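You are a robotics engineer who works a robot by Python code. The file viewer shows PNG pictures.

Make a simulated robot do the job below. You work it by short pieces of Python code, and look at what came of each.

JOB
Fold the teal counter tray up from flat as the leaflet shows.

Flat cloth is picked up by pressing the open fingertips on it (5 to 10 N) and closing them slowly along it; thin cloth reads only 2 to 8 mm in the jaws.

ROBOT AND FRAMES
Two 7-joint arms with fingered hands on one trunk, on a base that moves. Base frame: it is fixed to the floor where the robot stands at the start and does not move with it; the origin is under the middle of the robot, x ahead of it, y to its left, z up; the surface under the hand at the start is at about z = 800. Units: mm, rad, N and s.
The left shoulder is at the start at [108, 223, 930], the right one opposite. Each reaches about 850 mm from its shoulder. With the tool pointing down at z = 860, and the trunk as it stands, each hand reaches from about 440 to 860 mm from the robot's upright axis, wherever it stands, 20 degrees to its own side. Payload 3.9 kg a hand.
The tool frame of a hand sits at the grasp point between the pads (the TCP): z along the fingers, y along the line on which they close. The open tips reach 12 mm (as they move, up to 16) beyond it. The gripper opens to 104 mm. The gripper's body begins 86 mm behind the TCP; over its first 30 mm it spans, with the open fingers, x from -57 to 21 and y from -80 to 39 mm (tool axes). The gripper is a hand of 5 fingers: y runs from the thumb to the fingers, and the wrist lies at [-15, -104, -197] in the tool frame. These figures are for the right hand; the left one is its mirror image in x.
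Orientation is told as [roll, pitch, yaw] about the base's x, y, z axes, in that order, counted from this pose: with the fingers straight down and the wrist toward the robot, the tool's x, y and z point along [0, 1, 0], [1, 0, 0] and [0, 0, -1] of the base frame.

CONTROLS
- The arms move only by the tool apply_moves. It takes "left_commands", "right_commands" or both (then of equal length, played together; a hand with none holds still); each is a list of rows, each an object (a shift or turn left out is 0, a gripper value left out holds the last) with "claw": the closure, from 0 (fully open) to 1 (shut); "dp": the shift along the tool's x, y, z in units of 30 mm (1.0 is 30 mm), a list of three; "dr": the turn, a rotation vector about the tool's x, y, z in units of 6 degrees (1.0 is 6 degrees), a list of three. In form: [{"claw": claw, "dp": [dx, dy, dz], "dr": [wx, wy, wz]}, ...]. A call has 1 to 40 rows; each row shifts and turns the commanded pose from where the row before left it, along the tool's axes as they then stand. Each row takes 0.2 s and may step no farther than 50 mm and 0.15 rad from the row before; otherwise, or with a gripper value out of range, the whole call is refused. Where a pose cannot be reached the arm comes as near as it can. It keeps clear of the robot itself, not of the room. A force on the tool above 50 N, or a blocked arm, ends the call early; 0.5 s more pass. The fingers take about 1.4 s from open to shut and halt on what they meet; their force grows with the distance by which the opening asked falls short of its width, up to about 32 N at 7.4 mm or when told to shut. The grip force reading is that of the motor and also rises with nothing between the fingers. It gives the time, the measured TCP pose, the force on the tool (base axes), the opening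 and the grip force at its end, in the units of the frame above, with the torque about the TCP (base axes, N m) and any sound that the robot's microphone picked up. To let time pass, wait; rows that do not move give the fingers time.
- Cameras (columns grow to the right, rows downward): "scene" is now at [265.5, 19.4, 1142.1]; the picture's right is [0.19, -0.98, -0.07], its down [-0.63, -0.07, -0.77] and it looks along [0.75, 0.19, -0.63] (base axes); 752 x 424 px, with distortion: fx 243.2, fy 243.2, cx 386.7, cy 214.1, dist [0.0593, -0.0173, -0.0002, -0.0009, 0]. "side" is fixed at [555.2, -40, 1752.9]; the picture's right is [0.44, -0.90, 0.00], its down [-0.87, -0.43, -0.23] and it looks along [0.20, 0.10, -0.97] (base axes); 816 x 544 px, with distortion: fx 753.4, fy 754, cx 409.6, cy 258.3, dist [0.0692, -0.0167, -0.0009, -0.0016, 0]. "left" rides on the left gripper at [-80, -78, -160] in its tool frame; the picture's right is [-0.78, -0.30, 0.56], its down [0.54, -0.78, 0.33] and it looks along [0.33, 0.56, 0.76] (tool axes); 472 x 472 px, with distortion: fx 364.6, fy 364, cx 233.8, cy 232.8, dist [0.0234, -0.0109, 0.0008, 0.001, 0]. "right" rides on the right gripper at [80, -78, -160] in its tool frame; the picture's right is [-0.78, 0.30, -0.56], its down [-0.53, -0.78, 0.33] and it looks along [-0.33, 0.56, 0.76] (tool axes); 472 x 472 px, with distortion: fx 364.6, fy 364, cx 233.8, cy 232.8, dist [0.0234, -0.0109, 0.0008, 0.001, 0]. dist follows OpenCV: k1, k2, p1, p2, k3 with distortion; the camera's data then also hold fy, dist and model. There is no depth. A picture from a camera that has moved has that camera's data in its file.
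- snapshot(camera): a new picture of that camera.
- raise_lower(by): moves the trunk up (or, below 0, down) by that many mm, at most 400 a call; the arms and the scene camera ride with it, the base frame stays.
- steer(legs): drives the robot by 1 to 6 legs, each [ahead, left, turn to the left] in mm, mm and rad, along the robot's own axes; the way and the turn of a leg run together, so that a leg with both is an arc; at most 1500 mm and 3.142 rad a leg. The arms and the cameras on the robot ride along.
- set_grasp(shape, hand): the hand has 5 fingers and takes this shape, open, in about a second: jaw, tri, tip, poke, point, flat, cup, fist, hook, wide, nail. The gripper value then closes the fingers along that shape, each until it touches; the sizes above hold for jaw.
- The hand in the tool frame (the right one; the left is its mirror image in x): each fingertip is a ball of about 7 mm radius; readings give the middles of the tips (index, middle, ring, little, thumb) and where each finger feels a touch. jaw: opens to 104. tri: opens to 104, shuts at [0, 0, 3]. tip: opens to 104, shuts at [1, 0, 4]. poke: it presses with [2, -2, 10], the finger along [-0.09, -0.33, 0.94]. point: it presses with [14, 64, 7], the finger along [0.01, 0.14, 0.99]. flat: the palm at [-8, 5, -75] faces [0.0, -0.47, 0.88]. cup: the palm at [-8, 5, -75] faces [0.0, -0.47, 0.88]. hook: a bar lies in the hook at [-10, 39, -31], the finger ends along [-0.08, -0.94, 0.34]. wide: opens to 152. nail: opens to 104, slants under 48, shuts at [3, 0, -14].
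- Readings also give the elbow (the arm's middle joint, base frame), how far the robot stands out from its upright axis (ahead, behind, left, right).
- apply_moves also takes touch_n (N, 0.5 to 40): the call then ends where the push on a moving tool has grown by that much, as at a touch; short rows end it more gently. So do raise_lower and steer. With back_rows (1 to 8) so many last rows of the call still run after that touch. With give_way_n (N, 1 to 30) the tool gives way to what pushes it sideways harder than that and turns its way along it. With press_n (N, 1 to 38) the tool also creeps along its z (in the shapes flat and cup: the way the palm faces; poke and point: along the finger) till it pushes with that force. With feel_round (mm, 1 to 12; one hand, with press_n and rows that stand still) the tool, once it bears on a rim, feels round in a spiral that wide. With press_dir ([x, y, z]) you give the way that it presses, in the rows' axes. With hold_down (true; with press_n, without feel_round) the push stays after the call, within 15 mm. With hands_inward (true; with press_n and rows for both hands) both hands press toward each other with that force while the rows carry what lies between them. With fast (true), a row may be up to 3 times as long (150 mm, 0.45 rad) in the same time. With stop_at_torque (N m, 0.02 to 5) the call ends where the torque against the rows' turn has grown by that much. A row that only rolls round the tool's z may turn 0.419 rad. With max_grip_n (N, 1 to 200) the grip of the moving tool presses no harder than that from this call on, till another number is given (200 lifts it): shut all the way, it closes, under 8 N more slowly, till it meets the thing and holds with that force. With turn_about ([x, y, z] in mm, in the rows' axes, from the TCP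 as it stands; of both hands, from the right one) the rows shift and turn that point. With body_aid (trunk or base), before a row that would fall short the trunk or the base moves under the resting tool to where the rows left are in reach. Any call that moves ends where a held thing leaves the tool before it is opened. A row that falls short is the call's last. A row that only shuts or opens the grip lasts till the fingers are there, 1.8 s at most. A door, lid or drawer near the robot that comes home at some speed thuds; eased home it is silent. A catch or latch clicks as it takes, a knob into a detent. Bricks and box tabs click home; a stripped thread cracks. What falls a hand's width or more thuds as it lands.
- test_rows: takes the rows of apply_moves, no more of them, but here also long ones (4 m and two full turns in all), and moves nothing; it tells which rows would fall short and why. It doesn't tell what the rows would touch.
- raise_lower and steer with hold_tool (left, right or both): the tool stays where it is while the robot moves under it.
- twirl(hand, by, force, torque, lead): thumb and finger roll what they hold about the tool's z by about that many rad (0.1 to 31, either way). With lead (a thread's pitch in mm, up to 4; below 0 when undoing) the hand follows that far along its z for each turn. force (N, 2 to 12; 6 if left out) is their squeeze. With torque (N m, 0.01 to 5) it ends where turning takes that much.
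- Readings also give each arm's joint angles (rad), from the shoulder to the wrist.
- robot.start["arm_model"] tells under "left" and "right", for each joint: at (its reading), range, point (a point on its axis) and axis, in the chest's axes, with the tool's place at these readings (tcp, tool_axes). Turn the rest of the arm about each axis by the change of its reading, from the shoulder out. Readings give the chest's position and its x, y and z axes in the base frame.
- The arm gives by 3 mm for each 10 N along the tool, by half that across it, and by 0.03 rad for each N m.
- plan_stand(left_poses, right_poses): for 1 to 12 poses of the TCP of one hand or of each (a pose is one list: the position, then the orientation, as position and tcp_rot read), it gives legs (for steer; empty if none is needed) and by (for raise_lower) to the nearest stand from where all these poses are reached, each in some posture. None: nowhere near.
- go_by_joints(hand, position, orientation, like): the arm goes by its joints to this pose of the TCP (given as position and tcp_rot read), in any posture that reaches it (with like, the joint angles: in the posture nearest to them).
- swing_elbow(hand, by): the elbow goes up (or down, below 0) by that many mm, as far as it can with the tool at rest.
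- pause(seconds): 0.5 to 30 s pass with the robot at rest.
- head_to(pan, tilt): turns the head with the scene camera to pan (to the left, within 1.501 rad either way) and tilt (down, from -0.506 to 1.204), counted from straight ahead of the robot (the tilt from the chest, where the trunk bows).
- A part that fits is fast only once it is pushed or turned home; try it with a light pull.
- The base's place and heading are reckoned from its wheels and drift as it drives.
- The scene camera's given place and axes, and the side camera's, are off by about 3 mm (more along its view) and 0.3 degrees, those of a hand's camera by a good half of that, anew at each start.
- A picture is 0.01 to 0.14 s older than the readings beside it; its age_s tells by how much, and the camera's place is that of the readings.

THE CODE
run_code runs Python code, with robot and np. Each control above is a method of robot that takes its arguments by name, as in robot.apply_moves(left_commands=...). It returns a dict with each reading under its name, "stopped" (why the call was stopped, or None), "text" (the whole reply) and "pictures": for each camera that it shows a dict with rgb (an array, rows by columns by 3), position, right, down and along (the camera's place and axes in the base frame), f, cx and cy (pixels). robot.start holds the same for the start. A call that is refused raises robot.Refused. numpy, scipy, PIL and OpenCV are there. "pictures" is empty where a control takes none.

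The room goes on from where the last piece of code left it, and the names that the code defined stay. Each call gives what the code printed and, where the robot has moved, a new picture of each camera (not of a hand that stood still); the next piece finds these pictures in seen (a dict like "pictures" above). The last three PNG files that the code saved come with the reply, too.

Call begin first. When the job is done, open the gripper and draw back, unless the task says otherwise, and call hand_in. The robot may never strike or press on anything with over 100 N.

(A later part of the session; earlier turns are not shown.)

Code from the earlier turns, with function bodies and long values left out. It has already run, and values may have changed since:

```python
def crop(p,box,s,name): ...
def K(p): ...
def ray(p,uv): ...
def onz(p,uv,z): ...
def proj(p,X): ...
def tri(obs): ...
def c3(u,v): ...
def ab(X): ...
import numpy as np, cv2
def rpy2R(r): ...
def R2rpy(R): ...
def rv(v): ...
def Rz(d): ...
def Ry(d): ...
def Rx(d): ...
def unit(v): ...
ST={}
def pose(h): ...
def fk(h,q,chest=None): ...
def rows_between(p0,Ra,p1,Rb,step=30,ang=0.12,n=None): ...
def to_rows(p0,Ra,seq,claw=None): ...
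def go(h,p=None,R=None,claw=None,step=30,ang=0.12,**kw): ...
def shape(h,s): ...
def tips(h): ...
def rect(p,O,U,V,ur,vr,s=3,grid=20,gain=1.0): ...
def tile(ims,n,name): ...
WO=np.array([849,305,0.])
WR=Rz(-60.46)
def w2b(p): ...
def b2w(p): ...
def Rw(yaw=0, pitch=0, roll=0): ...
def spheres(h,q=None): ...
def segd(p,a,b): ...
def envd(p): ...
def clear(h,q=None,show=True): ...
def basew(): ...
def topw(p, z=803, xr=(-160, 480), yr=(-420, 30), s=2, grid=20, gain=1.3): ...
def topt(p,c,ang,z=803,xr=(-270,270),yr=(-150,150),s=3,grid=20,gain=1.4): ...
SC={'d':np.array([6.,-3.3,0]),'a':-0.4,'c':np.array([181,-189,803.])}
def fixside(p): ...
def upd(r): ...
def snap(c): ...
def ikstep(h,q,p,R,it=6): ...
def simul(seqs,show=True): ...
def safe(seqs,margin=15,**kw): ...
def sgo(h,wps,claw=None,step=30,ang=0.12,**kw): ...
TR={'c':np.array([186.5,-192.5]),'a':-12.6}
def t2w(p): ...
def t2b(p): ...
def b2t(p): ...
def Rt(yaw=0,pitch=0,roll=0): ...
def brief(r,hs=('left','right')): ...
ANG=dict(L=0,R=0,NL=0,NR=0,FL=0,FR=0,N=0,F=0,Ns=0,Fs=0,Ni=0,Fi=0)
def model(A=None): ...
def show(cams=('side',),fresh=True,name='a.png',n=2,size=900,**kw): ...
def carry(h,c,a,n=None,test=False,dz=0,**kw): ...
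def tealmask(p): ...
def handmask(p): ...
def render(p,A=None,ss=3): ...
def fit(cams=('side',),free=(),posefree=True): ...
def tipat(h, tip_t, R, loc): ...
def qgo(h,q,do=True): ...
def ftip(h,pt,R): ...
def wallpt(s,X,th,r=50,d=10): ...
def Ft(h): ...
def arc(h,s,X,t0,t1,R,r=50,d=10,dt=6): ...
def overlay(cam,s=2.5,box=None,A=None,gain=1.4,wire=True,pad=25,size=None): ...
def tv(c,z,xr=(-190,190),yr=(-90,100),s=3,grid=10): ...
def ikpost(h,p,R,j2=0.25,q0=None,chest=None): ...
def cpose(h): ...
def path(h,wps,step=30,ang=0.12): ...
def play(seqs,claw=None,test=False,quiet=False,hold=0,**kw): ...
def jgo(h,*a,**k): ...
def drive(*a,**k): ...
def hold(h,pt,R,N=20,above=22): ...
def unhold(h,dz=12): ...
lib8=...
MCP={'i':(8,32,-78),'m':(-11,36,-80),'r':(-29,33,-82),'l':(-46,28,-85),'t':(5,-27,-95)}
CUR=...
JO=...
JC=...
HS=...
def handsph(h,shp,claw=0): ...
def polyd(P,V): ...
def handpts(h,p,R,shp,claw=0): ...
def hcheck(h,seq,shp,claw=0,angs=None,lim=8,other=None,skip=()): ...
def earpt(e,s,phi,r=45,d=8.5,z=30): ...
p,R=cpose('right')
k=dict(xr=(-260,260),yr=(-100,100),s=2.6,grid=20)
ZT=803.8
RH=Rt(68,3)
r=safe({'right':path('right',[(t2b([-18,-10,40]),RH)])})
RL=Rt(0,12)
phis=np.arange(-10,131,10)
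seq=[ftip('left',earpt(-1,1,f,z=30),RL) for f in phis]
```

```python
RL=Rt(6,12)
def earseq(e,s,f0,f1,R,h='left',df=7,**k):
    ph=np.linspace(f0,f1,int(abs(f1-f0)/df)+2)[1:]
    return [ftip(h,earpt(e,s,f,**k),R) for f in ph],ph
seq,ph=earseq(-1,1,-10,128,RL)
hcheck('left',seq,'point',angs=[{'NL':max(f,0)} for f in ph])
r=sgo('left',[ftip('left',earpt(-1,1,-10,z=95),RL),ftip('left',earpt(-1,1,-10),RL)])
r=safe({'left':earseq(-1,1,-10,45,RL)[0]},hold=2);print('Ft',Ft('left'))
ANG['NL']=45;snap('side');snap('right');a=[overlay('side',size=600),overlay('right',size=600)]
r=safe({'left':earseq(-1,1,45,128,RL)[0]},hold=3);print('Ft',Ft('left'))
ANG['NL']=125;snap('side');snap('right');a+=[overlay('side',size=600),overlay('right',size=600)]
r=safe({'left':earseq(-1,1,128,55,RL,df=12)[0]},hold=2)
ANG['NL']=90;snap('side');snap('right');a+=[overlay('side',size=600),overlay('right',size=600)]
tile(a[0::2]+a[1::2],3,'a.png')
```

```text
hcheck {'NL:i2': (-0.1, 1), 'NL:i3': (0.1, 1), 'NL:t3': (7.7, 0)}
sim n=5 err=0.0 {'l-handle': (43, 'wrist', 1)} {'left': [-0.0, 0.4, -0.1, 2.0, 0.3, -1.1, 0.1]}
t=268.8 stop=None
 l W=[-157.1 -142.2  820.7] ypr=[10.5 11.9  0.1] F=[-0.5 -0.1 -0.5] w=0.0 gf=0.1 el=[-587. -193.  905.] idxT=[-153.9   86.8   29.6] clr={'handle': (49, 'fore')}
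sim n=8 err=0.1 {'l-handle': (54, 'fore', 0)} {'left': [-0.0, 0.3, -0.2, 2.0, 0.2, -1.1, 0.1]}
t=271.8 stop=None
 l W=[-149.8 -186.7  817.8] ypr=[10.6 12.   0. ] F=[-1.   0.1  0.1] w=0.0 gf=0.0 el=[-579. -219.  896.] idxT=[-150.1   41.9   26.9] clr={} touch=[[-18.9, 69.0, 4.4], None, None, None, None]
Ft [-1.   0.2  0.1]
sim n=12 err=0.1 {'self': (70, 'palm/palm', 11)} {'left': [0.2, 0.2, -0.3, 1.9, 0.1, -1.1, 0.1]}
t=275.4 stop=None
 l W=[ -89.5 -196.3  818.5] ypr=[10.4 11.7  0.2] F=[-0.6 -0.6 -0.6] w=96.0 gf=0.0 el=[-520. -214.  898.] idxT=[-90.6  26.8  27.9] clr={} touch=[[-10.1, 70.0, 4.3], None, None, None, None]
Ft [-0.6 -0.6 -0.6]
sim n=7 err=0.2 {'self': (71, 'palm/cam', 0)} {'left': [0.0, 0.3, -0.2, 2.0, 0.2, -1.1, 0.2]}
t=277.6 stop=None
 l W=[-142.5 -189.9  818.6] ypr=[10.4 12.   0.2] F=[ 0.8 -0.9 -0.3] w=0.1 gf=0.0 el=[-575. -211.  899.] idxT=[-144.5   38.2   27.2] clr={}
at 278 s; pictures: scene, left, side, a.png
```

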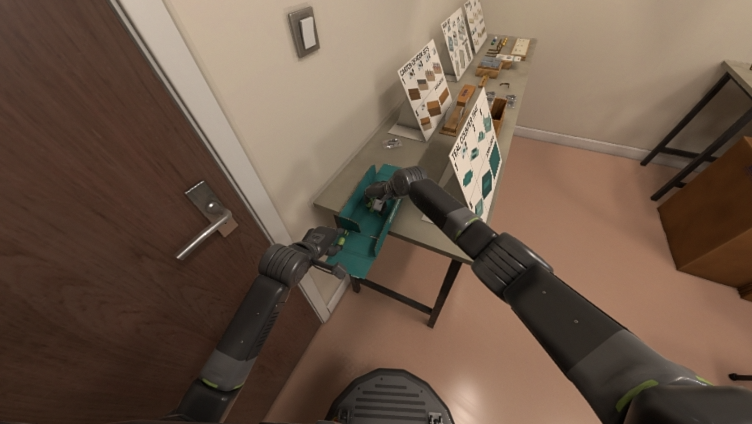

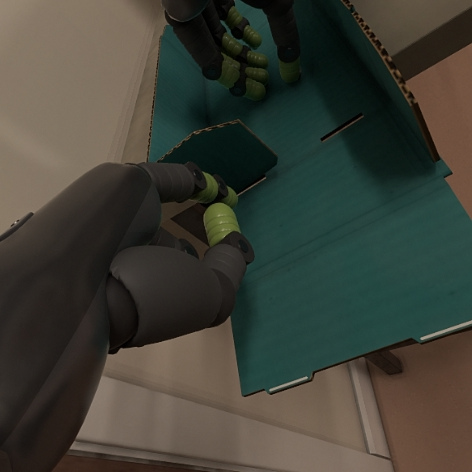

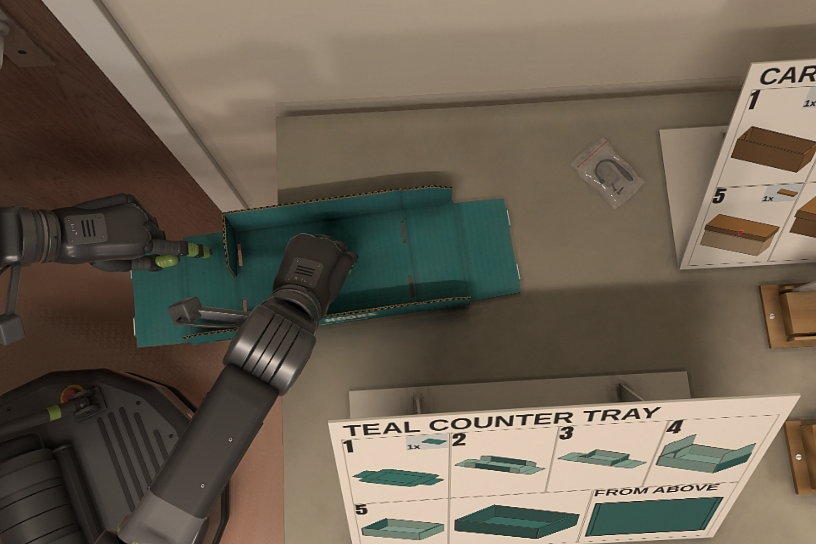

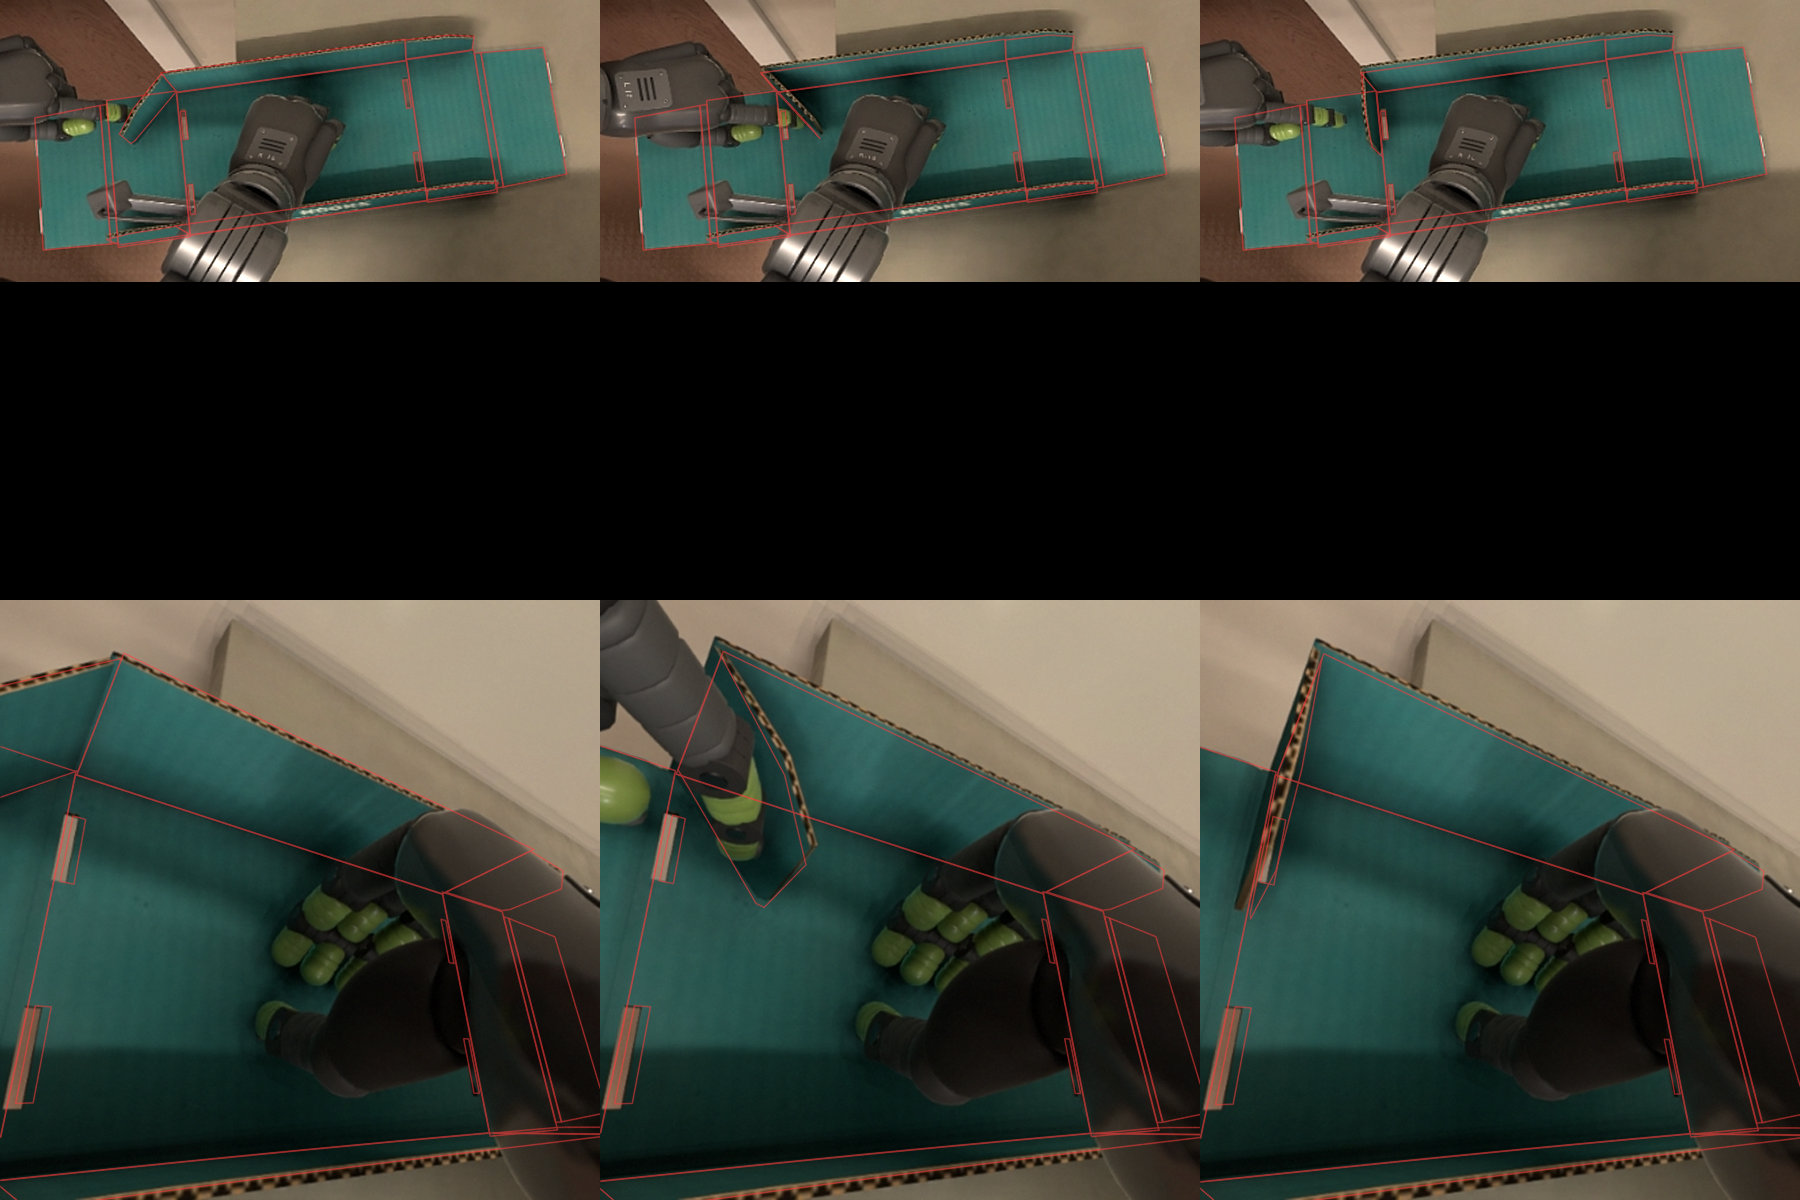

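```python
RL=Rt(-8,12)
seq,ph=earseq(-1,-1,-10,128,RL,r=48)
app=path('left',[ftip('left',[-200,20,30],RL),ftip('left',[-200,-87,30],RL),ftip('left',earpt(-1,-1,-10,r=48),RL)])
b=hcheck('left',app+seq,'point',angs=[{}]*len(app)+[{'NR':max(f,0)} for f in ph],other=('right',*pose('right'),'jaw',.85))
simul({'left':app+seq});play({'left':app+seq},test=True)
```

```text
hcheck {'other': (41.3, 28, 'i2', 't2'), 'NR:i2': (-3.8, 10), 'NR:i3': (-2.4, 10), 'NL:m1': (5.5, 28), 'NL:r1': (4.1, 28)}
sim n=29 err=0.1 {'l-handle': (66, 'fore', 2), 'self': (43, 'palm/cam', 28)} {'left': [0.2, 0.3, -0.4, 1.8, 0.4, -1.1, 0.0]}
every row is in reach
left fingertips at the last pose, as now bent (base frame): [[620.0, 199.0, 832.0], [607.0, 281.0, 874.0], [619.0, 290.0, 878.0], [629.0, 298.0, 882.0], [601.0, 230.0, 852.0]]
at 278 s; pictures: scene, side
```

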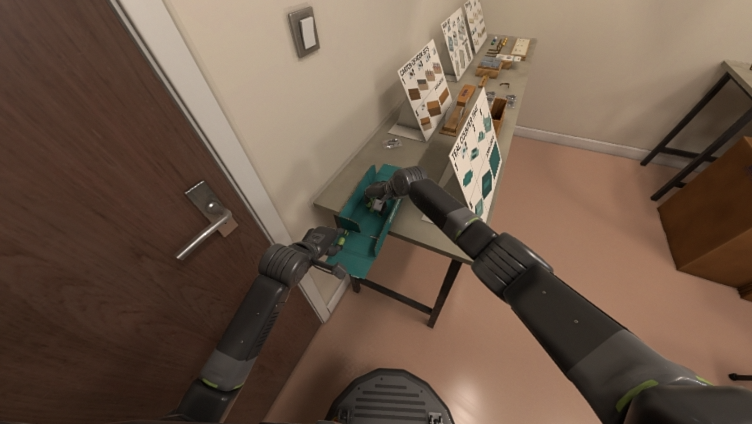

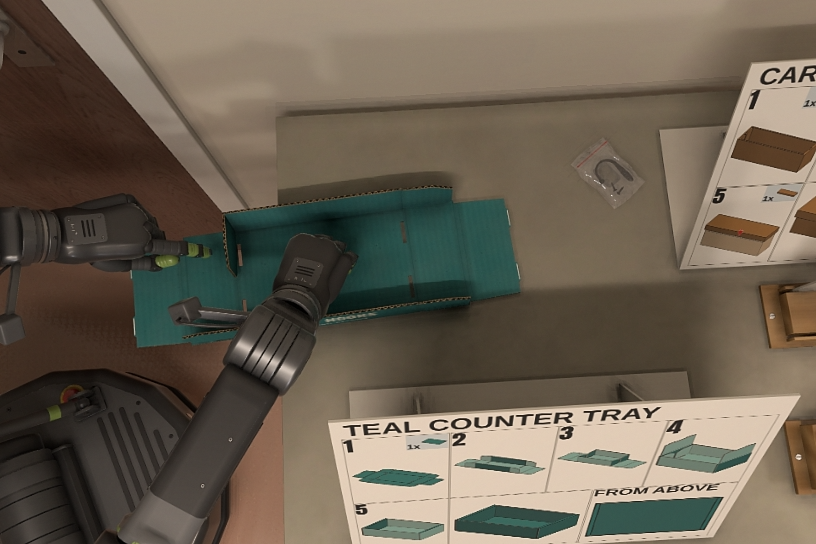

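```python
RL=Rt(-3,8)
seq,ph=earseq(-1,-1,-10,128,RL,r=47,z=31)
app=path('left',[ftip('left',[-200,20,31],RL),ftip('left',[-200,-87,31],RL),ftip('left',earpt(-1,-1,-10,r=47,z=31),RL)])
b=hcheck('left',app+seq,'point',angs=[{}]*len(app)+[{'NR':max(f,0)} for f in ph])
r=safe({'left':app})
r=safe({'left':seq},hold=3);print('Ft',Ft('left'))
ANG['NR']=126;snap('side');snap('left');a=[overlay('side',size=800),overlay('left',size=600)]
r=safe({'left':earseq(-1,-1,128,50,RL,df=12,r=47,z=31)[0]},hold=2)
ANG['NR']=90
r=sgo('left',[ftip('left',[-190,0,60],RL)])
snap('side');snap('left');a+=[overlay('side',size=800),overlay('left',size=600)]
tile(a,2,'a.png')
```

```text
hcheck {'NR:i2': (-3.1, 9), 'NR:i3': (-2.2, 9)}
sim n=8 err=0.0 {'self': (45, 'palm/cam', 7)} {'left': [0.0, 0.2, -0.5, 2.1, 0.1, -1.3, 0.2]}
t=279.6 stop=None
 l W=[-144.7 -304.   822.8] ypr=[1.4 8.  0.1] F=[ 0.  -0.1  0. ] w=0.1 gf=0.1 el=[-550. -229.  893.] idxT=[-156.9  -84.9   27.1] clr={}
sim n=20 err=0.1 {'self': (34, 'palm/cam', 19)} {'left': [0.3, 0.3, -0.4, 1.9, 0.3, -1.2, 0.2]}
t=284.3 stop=None
 l W=[ -83.3 -239.6  824.2] ypr=[1.4 8.1 0. ] F=[-1.1  0.6 -0.1] w=0.1 gf=0.1 el=[-499. -194.  906.] idxT=[-89.7 -25.7  29.7] clr={} touch=[[-17.7, 68.9, 5.2], None, None, None, None]
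Ft [-1.1  0.7 -0.1]
sim n=7 err=0.2 {'self': (38, 'palm/cam', 0)} {'left': [0.1, 0.3, -0.4, 2.1, 0.2, -1.2, 0.2]}
t=286.3 stop=None
 l W=[-143.5 -255.8  824.9] ypr=[1.4 8.1 0. ] F=[ 0.1  0.8 -0.7] w=0.1 gf=0.1 el=[-551. -199.  898.] idxT=[-150.5  -38.1   29.9] clr={}
sim n=3 err=0.0 {'self': (62, 'palm/cam', 0)} {'left': [0.0, 0.5, -0.3, 2.2, 0.3, -1.3, 0.2]}
t=287.4 stop=None
 l W=[-188.1 -221.7  852.3] ypr=[ 1.4  8.2 -0. ] F=[0.1 0.2 0. ] w=0.1 gf=0.0 el=[-594. -169.  915.] idxT=[-192.3   -0.5   57.4] clr={}
at 287 s; pictures: scene, left, side, a.png
```

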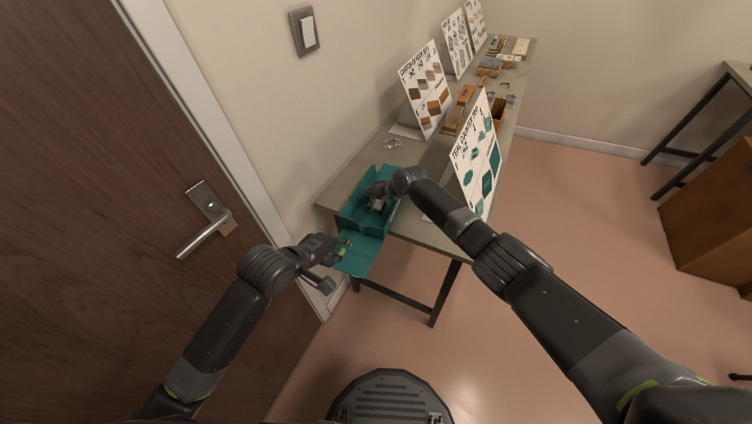

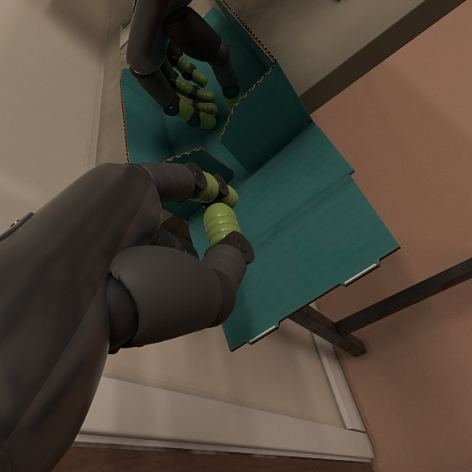

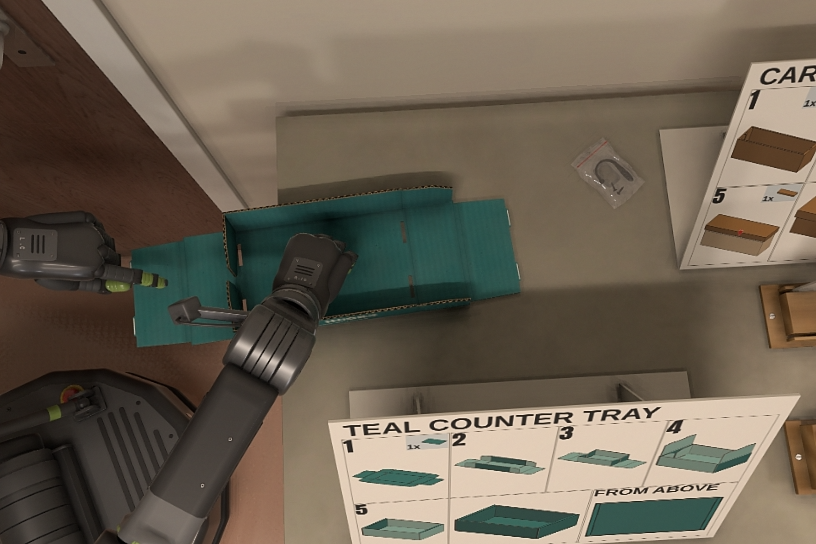

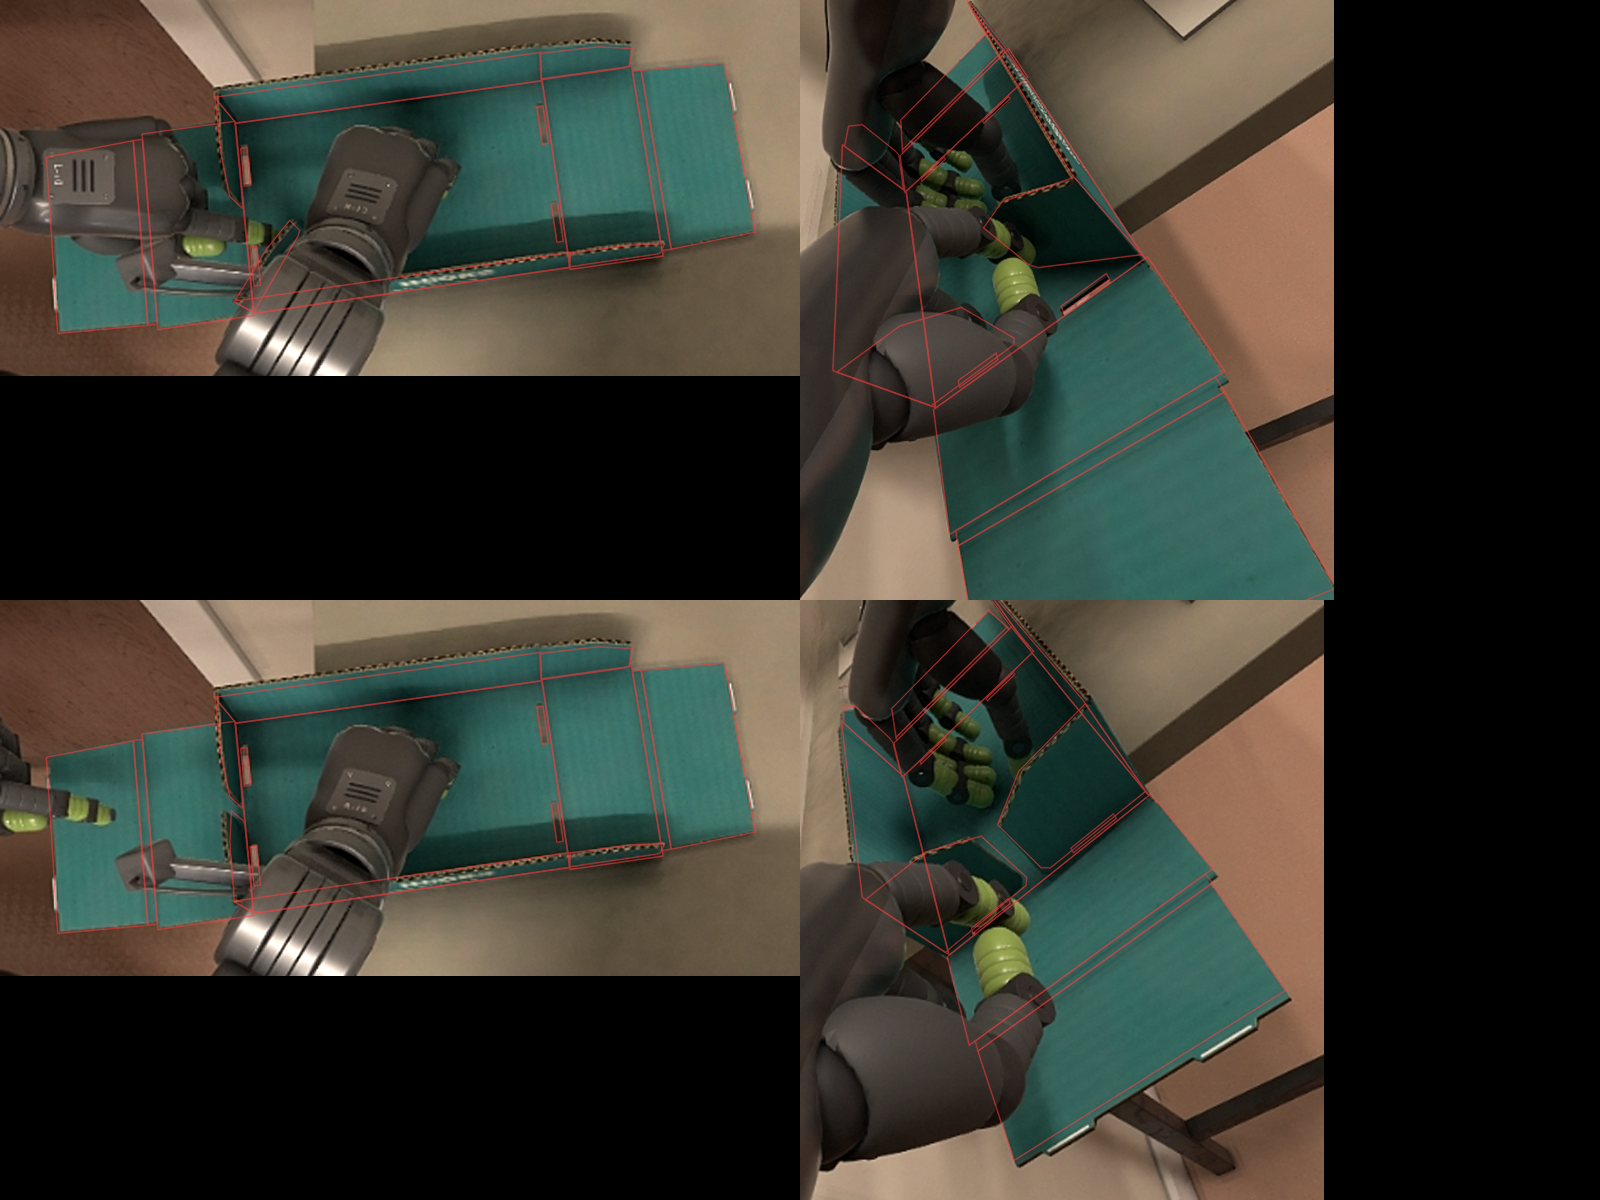

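```python
def chestat(X,Y,hd):
    Rb=WR@Rz(hd);return w2b([X,Y,1210])+Rb@[-23,0,0],Rb@Ry(1)
def standtest(st,poses):
    sv=(ST['chest position'],ST['chest axes']);cp,cR=chestat(*st);ST['chest position']=cp;ST['chest axes']=cR.T
    try:
        for nm,h,(p,R),j2 in poses:
            q,e=ikpost(h,p,R,j2);c=clear(h,q,False)
            print(' ',nm,'err %.0f'%e,np.round(q,2).tolist(),{k:v for k,v in c.items() if v[0]<60 and k!='table'})
    finally: ST['chest position'],ST['chest axes']=sv
PK={'left':np.array([-2.3,2.7,4.4]),'right':np.array([2.3,2.7,4.4])}
def ptip(h,pt,R,loc=None): return (tipat(h,pt,R,PK[h] if loc is None else loc),R)
oth=('right',*pose('right'),'jaw',.85)
for s,yaw,pit,z in ((1,-20,5,42),(1,-20,15,42),(-1,-50,5,42),(-1,-50,15,42)):
    R=Rt(yaw,pit);ph=np.arange(-10,131,10);seq=[ptip('left',earpt(1,s,f,z=z,r=42),R) for f in ph]
    print(s,yaw,pit);hcheck('left',seq,'poke',angs=[{('FL' if s>0 else 'FR'):max(f,0)} for f in ph],other=oth,lim=5)
P_=[('FL0','left',ptip('left',earpt(1,1,-10,z=42),Rt(-20,10)),.2),('FL130','left',ptip('left',earpt(1,1,130,z=42),Rt(-20,10)),.2),
 ('FR0','left',ptip('left',earpt(1,-1,-10,z=42),Rt(-50,10)),.2),('FR130','left',ptip('left',earpt(1,-1,130,z=42),Rt(-50,10)),.2),
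 ('nail','left',(t2b([228,0,-10]),Rt(0,0)),.2),('hold','right',pose('right'),.3),('park','left',(t2b([-40,110,130]),Rt(-5,5)),.25)]
for st in [(-370,-500,12),(-330,-500,8)]:
    print(st);standtest(st,P_)
```

```text
1 -20 5
hcheck {'FL:i2': (-3.6, 1), 'FL:i3': (-2.9, 1), 'other': (18.4, 14, 't1', 'palm'), 'FL:t2': (4.4, 2)}
1 -20 15
hcheck {'FL:i2': (-3.0, 1), 'FL:i3': (-2.4, 1), 'other': (16.4, 14, 't1', 'palm'), 'FL:t2': (1.5, 2)}
-1 -50 5
hcheck {'other': (1.4, 14, 't1', 'palm'), 'FR:i2': (-1.7, 14), 'FR:i3': (-1.1, 14), 'FR:t2': (4.5, 3)}
-1 -50 15
hcheck {'FR:t2': (1.6, 1), 'other': (-3.4, 14, 't1', 'palm'), 'FR:i2': (-1.7, 14), 'FR:i3': (-1.1, 14)}
(-370, -500, 12)
  FL0 err 0 [0.71, 0.21, 0.02, 1.09, 0.62, -1.12, -0.65] {'wall': (23, 'fore'), 'handle': (52, 'elbow')}
  FL130 err 0 [0.47, 0.21, -0.05, 1.51, 0.56, -1.21, -0.44] {}
  FR0 err 0 [0.87, 0.19, -0.49, 0.93, 1.08, -1.09, -0.86] {}
  FR130 err 0 [0.62, 0.2, -0.13, 1.28, 0.9, -1.35, -0.91] {}
  nail err 4 [1.19, -0.01, -0.94, 0.14, 0.9, -0.61, -0.0] {}
  hold err 0 [1.09, -0.0, -1.51, 1.2, 0.93, -0.77, 0.23] {'leaf': (18, 'fore')}
  park err 0 [0.32, 0.25, 0.23, 2.05, 0.47, -1.68, -0.23] {'wall': (51, 'fore'), 'handle': (37, 'fore')}
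(-330, -500, 8)
  FL0 err 0 [0.53, 0.21, 0.21, 1.38, 0.58, -1.26, -0.66] {'wall': (23, 'fore')}
  FL130 err 0 [0.3, 0.21, 0.11, 1.74, 0.55, -1.3, -0.45] {}
  FR0 err 0 [0.63, 0.2, -0.2, 1.28, 0.87, -1.27, -0.81] {}
  FR130 err 0 [0.44, 0.21, 0.05, 1.54, 0.84, -1.47, -0.89] {}
  nail err 0 [0.81, 0.2, -0.41, 0.9, 0.33, -0.98, 0.16] {}
  hold err 0 [1.04, -0.06, -1.52, 1.28, 0.83, -0.82, 0.31] {'leaf': (14, 'fore')}
  park err 0 [0.17, 0.25, 0.41, 2.22, 0.53, -1.75, -0.25] {'wall': (51, 'fore'), 'handle': (44, 'fore')}
at 287 s; pictures: none, as the robot has not moved
```

```python
unhold('right',100)
r=sgo('right',[(t2b([-150,-200,130]),Rt(45,10))])
r=sgo('left',[(t2b([-190,20,150]),Rt(0,8))])
shape('left','poke');print(ST['left_fingertips'][0]);PK['left']=np.array(ST['left_fingertips'][0])
r=upd(robot.swing_elbow(hand='left',by=-20));brief(r);print(ST['left_joint angles'])
def drivecheck(X,Y,hd):
    (p,h)=basew();sv=(ST['chest position'],ST['chest axes']);best={}
    try:
        for s in np.linspace(0,1,16):
            a=min(1,2*s);b=max(0,2*s-1);cp,cR=chestat(p[0]+(X-p[0])*a,p[1]+(Y-p[1])*a,h+(hd-h)*b);ST['chest position']=cp;ST['chest axes']=cR.T
            for hh in ('left','right'):
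                for k,v in clear(hh,None,False).items():
                    if v[0]<best.get(hh[0]+k,(80,))[0]: best[hh[0]+k]=v
        print('drivecheck',best,{hh:b2t(fk(hh,ST[hh+'_joint angles'])[0]) for hh in ('left','right')})
    finally: ST['chest position'],ST['chest axes']=sv
drivecheck(-345,-500,10)
```

```text
sim n=8 err=0.0 {'r-leaf': (43, 'fore', 0)} {'right': [0.6, 0.6, -0.8, 2.2, 0.5, -1.4, 0.6]}
t=292.6 stop=None
 r W=[ -67.8 -431.2  933.2] ypr=[49.6 10.1  0.3] F=[ 0.   0.2 -0.6] w=15.3 gf=0.1 el=[-173. -820.  982.] idxT=[-144.5 -185.8  128.3] clr={}
sim n=4 err=0.0 {'l-handle': (70, 'fore', 3)} {'left': [0.4, 0.4, -0.3, 2.2, 0.4, -1.6, 0.3]}
t=294.4 stop=None
 l W=[-124.1 -215.5  951.5] ypr=[4.7 8.1 0. ] F=[-0.6 -0.4 -0.1] w=0.1 gf=0.1 el=[-473. -154.  931.] idxT=[-127.1    4.1  156.6] clr={}
[-1.2, 3.2, 3.6]
t=296.8 stop=None
 l W=[-122.9 -215.6  952.8] ypr=[ 4.6  8.1 -0.2] F=[ 0.   0.7 -0.6] w=0.1 gf=0.1 el=[-466. -200.  914.] idxT=[-187.4   16.3  146. ] clr={}
 r W=[ -64.4 -429.4  931.2] ypr=[49.7 10.   0.5] F=[-0.2  0.9 -0.6] w=15.3 gf=0.0 el=[-174. -818.  986.] idxT=[-141.  -184.2  126.3] clr={}
[0.353, 0.208, -0.216, 2.192, 0.3, -1.662, 0.108]
drivecheck {'rleaf': (-46, 'palm')} {'left': array([  1.3, -59.8, 148.7]), 'right': array([  -3.5, -282.3,  129.5])}
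at 297 s; pictures: scene, right, left, side
```

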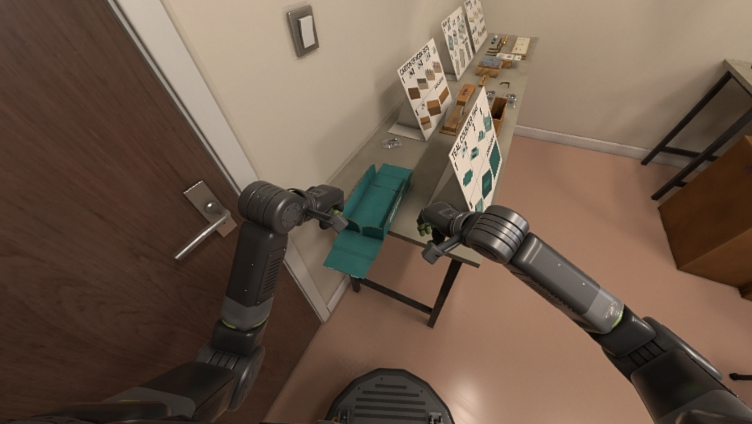

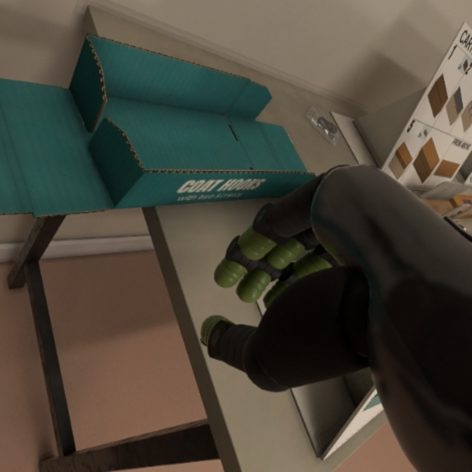

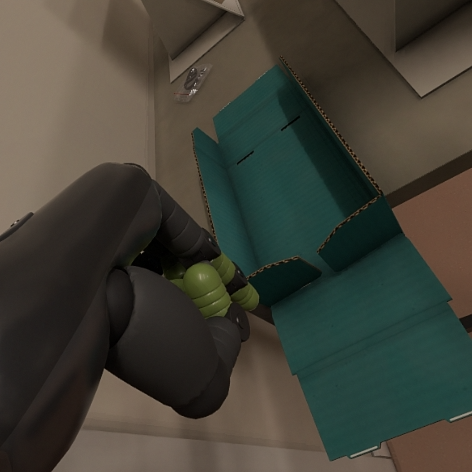

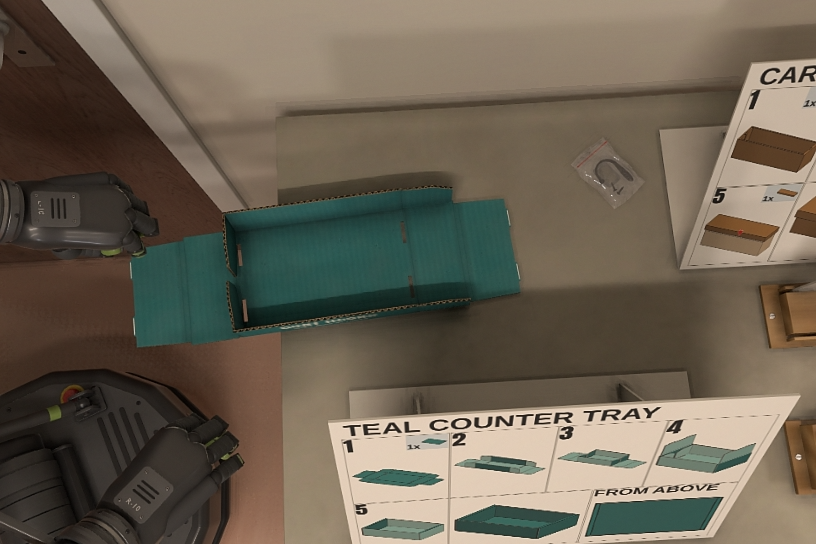

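```python
def drivecheck(X,Y,hd):
    (p,h)=basew();sv=(ST['chest position'],ST['chest axes']);best={}
    try:
        for s in np.linspace(0,1,16):
            a=min(1,2*s);b=max(0,2*s-1);cp,cR=chestat(p[0]+(X-p[0])*a,p[1]+(Y-p[1])*a,h+(hd-h)*b);ST['chest position']=cp;ST['chest axes']=cR.T
            for hh in ('left','right'):
                for k,v in clear(hh,None,False).items():
                    if v[0]<best.get(hh[0]+k,(80,))[0]: best[hh[0]+k]=v
        print('drivecheck',best,{hh:b2t(fk(hh,ST[hh+'_joint angles'])[0]) for hh in ('left','right')})
    finally: ST['chest position'],ST['chest axes']=sv
    return min([v[0] for v in best.values()]+[80])
r=sgo('left',[(w2b([-70,-150,965]),Rw(5,8))])
r=sgo('right',[(w2b([-150,-360,930]),Rw(48,20))])
assert drivecheck(-340,-500,14)>20
r=drive(-340,-500,14);brief(r)
r=upd(robot.head_to(pan=0.15,tilt=0.85))
for c in ('side','left','right'): snap(c)
k=dict(xr=(-140,260),yr=(-100,100),s=3,grid=20)
tile([tv('side',0,**k),tv('left',0,**k),tv('right',0,**k)],1,'a.png')
```

```text
sim n=3 err=0.0 {'l-handle': (53, 'fore', 2)} {'left': [0.5, 0.2, -0.1, 1.9, 0.4, -1.6, 0.0]}
t=297.9 stop=None
 l W=[ -68.8 -149.3  965.1] ypr=[5.1 7.9 0.1] F=[ 0.3 -0.5  0.4] w=0.1 gf=0.0 el=[-425. -169.  944.] idxT=[-128.2   78.2  158.2] clr={'handle': (52, 'fore')}
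sim n=4 err=0.0 {} {'right': [0.5, 0.4, -1.0, 2.3, -0.0, -1.4, 0.7]}
t=299.9 stop=None
 r W=[-149.  -359.5  928.2] ypr=[48.3 20.1  0.1] F=[-0.3 -0.1 -0.7] w=15.3 gf=0.0 el=[-216. -761.  934.] idxT=[-219.4 -108.   125.9] clr={}
drivecheck {'lhandle': (42, 'fore'), 'rleaf': (29, 'palm')} {'left': array([ 58.5,  20.5, 163. ]), 'right': array([ -64.4, -167.1,  124.8])}
None (array([-339.2, -499.2]), np.float64(14.050418594403318))
t=302.1 stop=None
 l W=[ 126.  -192.6  965.8] ypr=[-3.1  8.   0.1] F=[-0.8  0.1 -0.8] w=0.1 gf=0.0 el=[-227. -164.  945.] idxT=[ 62.3  19.6 158.9] clr={'handle': (52, 'elbow')}
 r W=[  17.8 -390.9  927.6] ypr=[40.4 20.   0.2] F=[ 0.2 -0.1  0.1] w=15.3 gf=0.1 el=[-106. -777.  936.] idxT=[ -53.6 -153.5  125.3] clr={'leaf': (30, 'palm')}
at 303 s; pictures: scene, right, left, side, a.png
```

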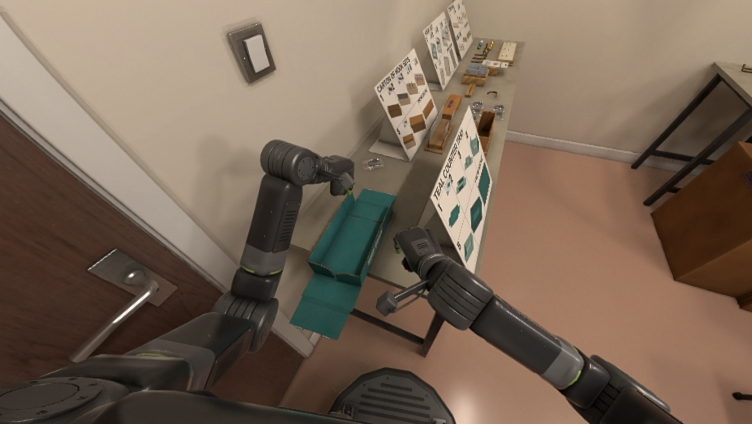

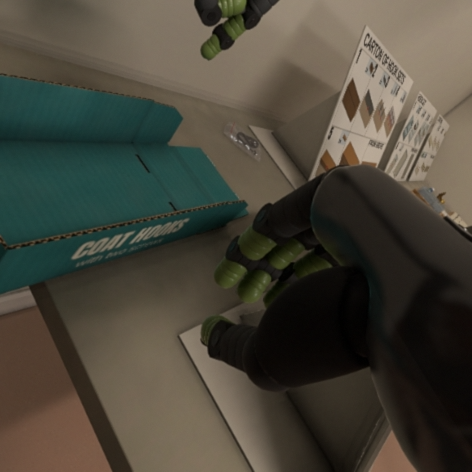

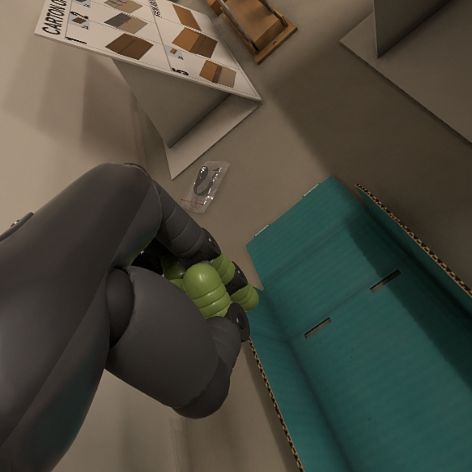

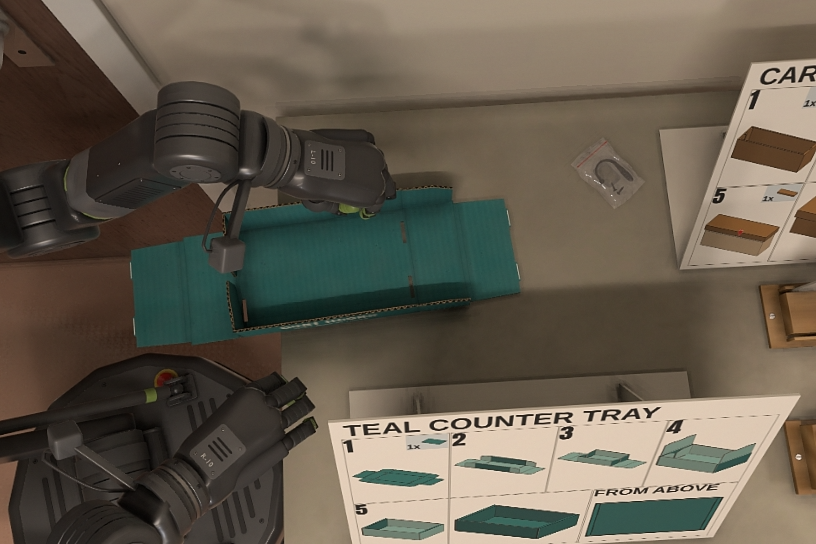

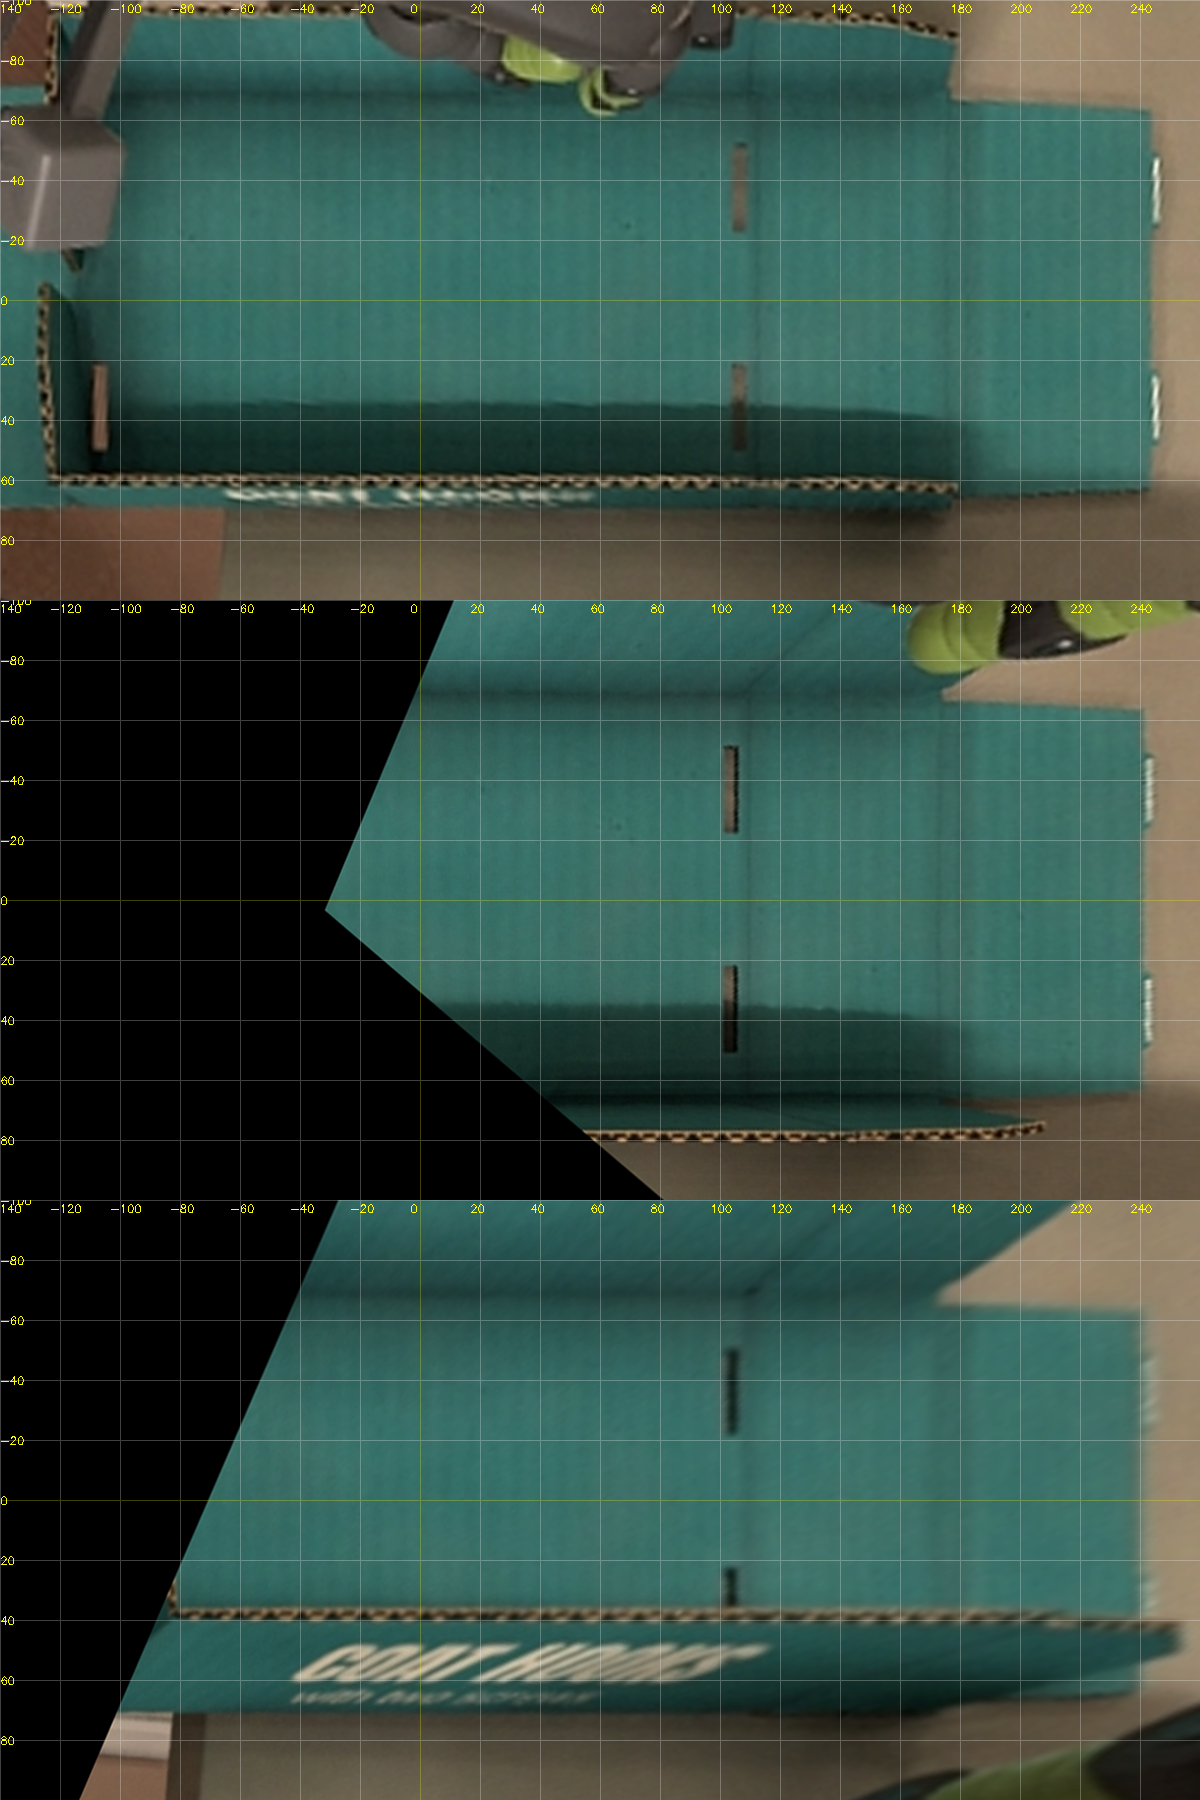

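```python
SC['d']=SC['d']+np.array([-2.8,-0.2,0]);TR['c']=TR['c']+[-2.8,-0.2];ANG['L']=87;ANG['R']=89
RL=Rt(-12,5)
r=sgo('left',[ptip('left',earpt(1,1,-12,r=42,z=105),RL)])
RH=Rt(35,20)
seq=path('right',[(t2b([-22,-5,110]),RH),(t2b([-22,-5,15]),RH)]);hcheck('right',seq,'jaw',.85,lim=12);simul({'right':seq})
oth=('right',t2b([-22,-5,15]),RH,'jaw',.85)
for s,yaw,pit,z in ((1,-12,5,42),(-1,-35,5,42),(-1,-20,5,42)):
    R=Rt(yaw,pit);ph=np.arange(-10,131,10);sq=[ptip('left',earpt(1,s,f,z=z,r=42),R) for f in ph]
    print(s,yaw,pit);hcheck('left',sq,'poke',angs=[{('FL' if s>0 else 'FR'):max(f,0),'FL':(90 if s<0 else max(f,0))} for f in ph],other=oth,lim=5)
```

```text
sim n=4 err=0.0 {'l-wall': (44, 'fore', 3), 'l-handle': (34, 'elbow', 3)} {'left': [0.7, 0.3, -0.1, 1.4, 0.5, -1.3, -0.3]}
t=305.2 stop=None
 l W=[ 203.8 -118.9  914.2] ypr=[-7.   5.2 -0.1] F=[-0.3 -0.1 -0.4] w=0.1 gf=0.0 el=[-191. -138.  980.] idxT=[148.1  86.8 107.3] clr={'wall': (45, 'fore'), 'handle': (33, 'elbow')}
hcheck {'base:i3': (8.4, 9), 'base:m3': (8.4, 9), 'base:t3': (-0.9, 9)}
sim n=10 err=0.0 {'r-leaf': (38, 'palm', 0), 'r-table': (64, 'wrist', 9), 'self': (27, 'elbow/cam', 8)} {'right': [0.5, -0.0, -1.2, 1.5, -0.3, -1.1, 0.9]}
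1 -12 5
hcheck {'FL:i2': (-6.2, 1), 'FL:i3': (-5.4, 1), 'FL:t2': (3.9, 1), 'other': (41.3, 14, 't1', 'm1')}
-1 -35 5
hcheck {'other': (24.2, 14, 't1', 'l1'), 'FR:i2': (-1.2, 14), 'FR:i3': (-1.0, 8), 'FR:t2': (3.4, 4)}
-1 -20 5
hcheck {'other': (17.7, 14, 't1', 'l1'), 'FR:i2': (-0.1, 14), 'FR:i3': (-0.8, 10), 'FR:t2': (3.3, 6)}
at 305 s; pictures: scene, left, side
```

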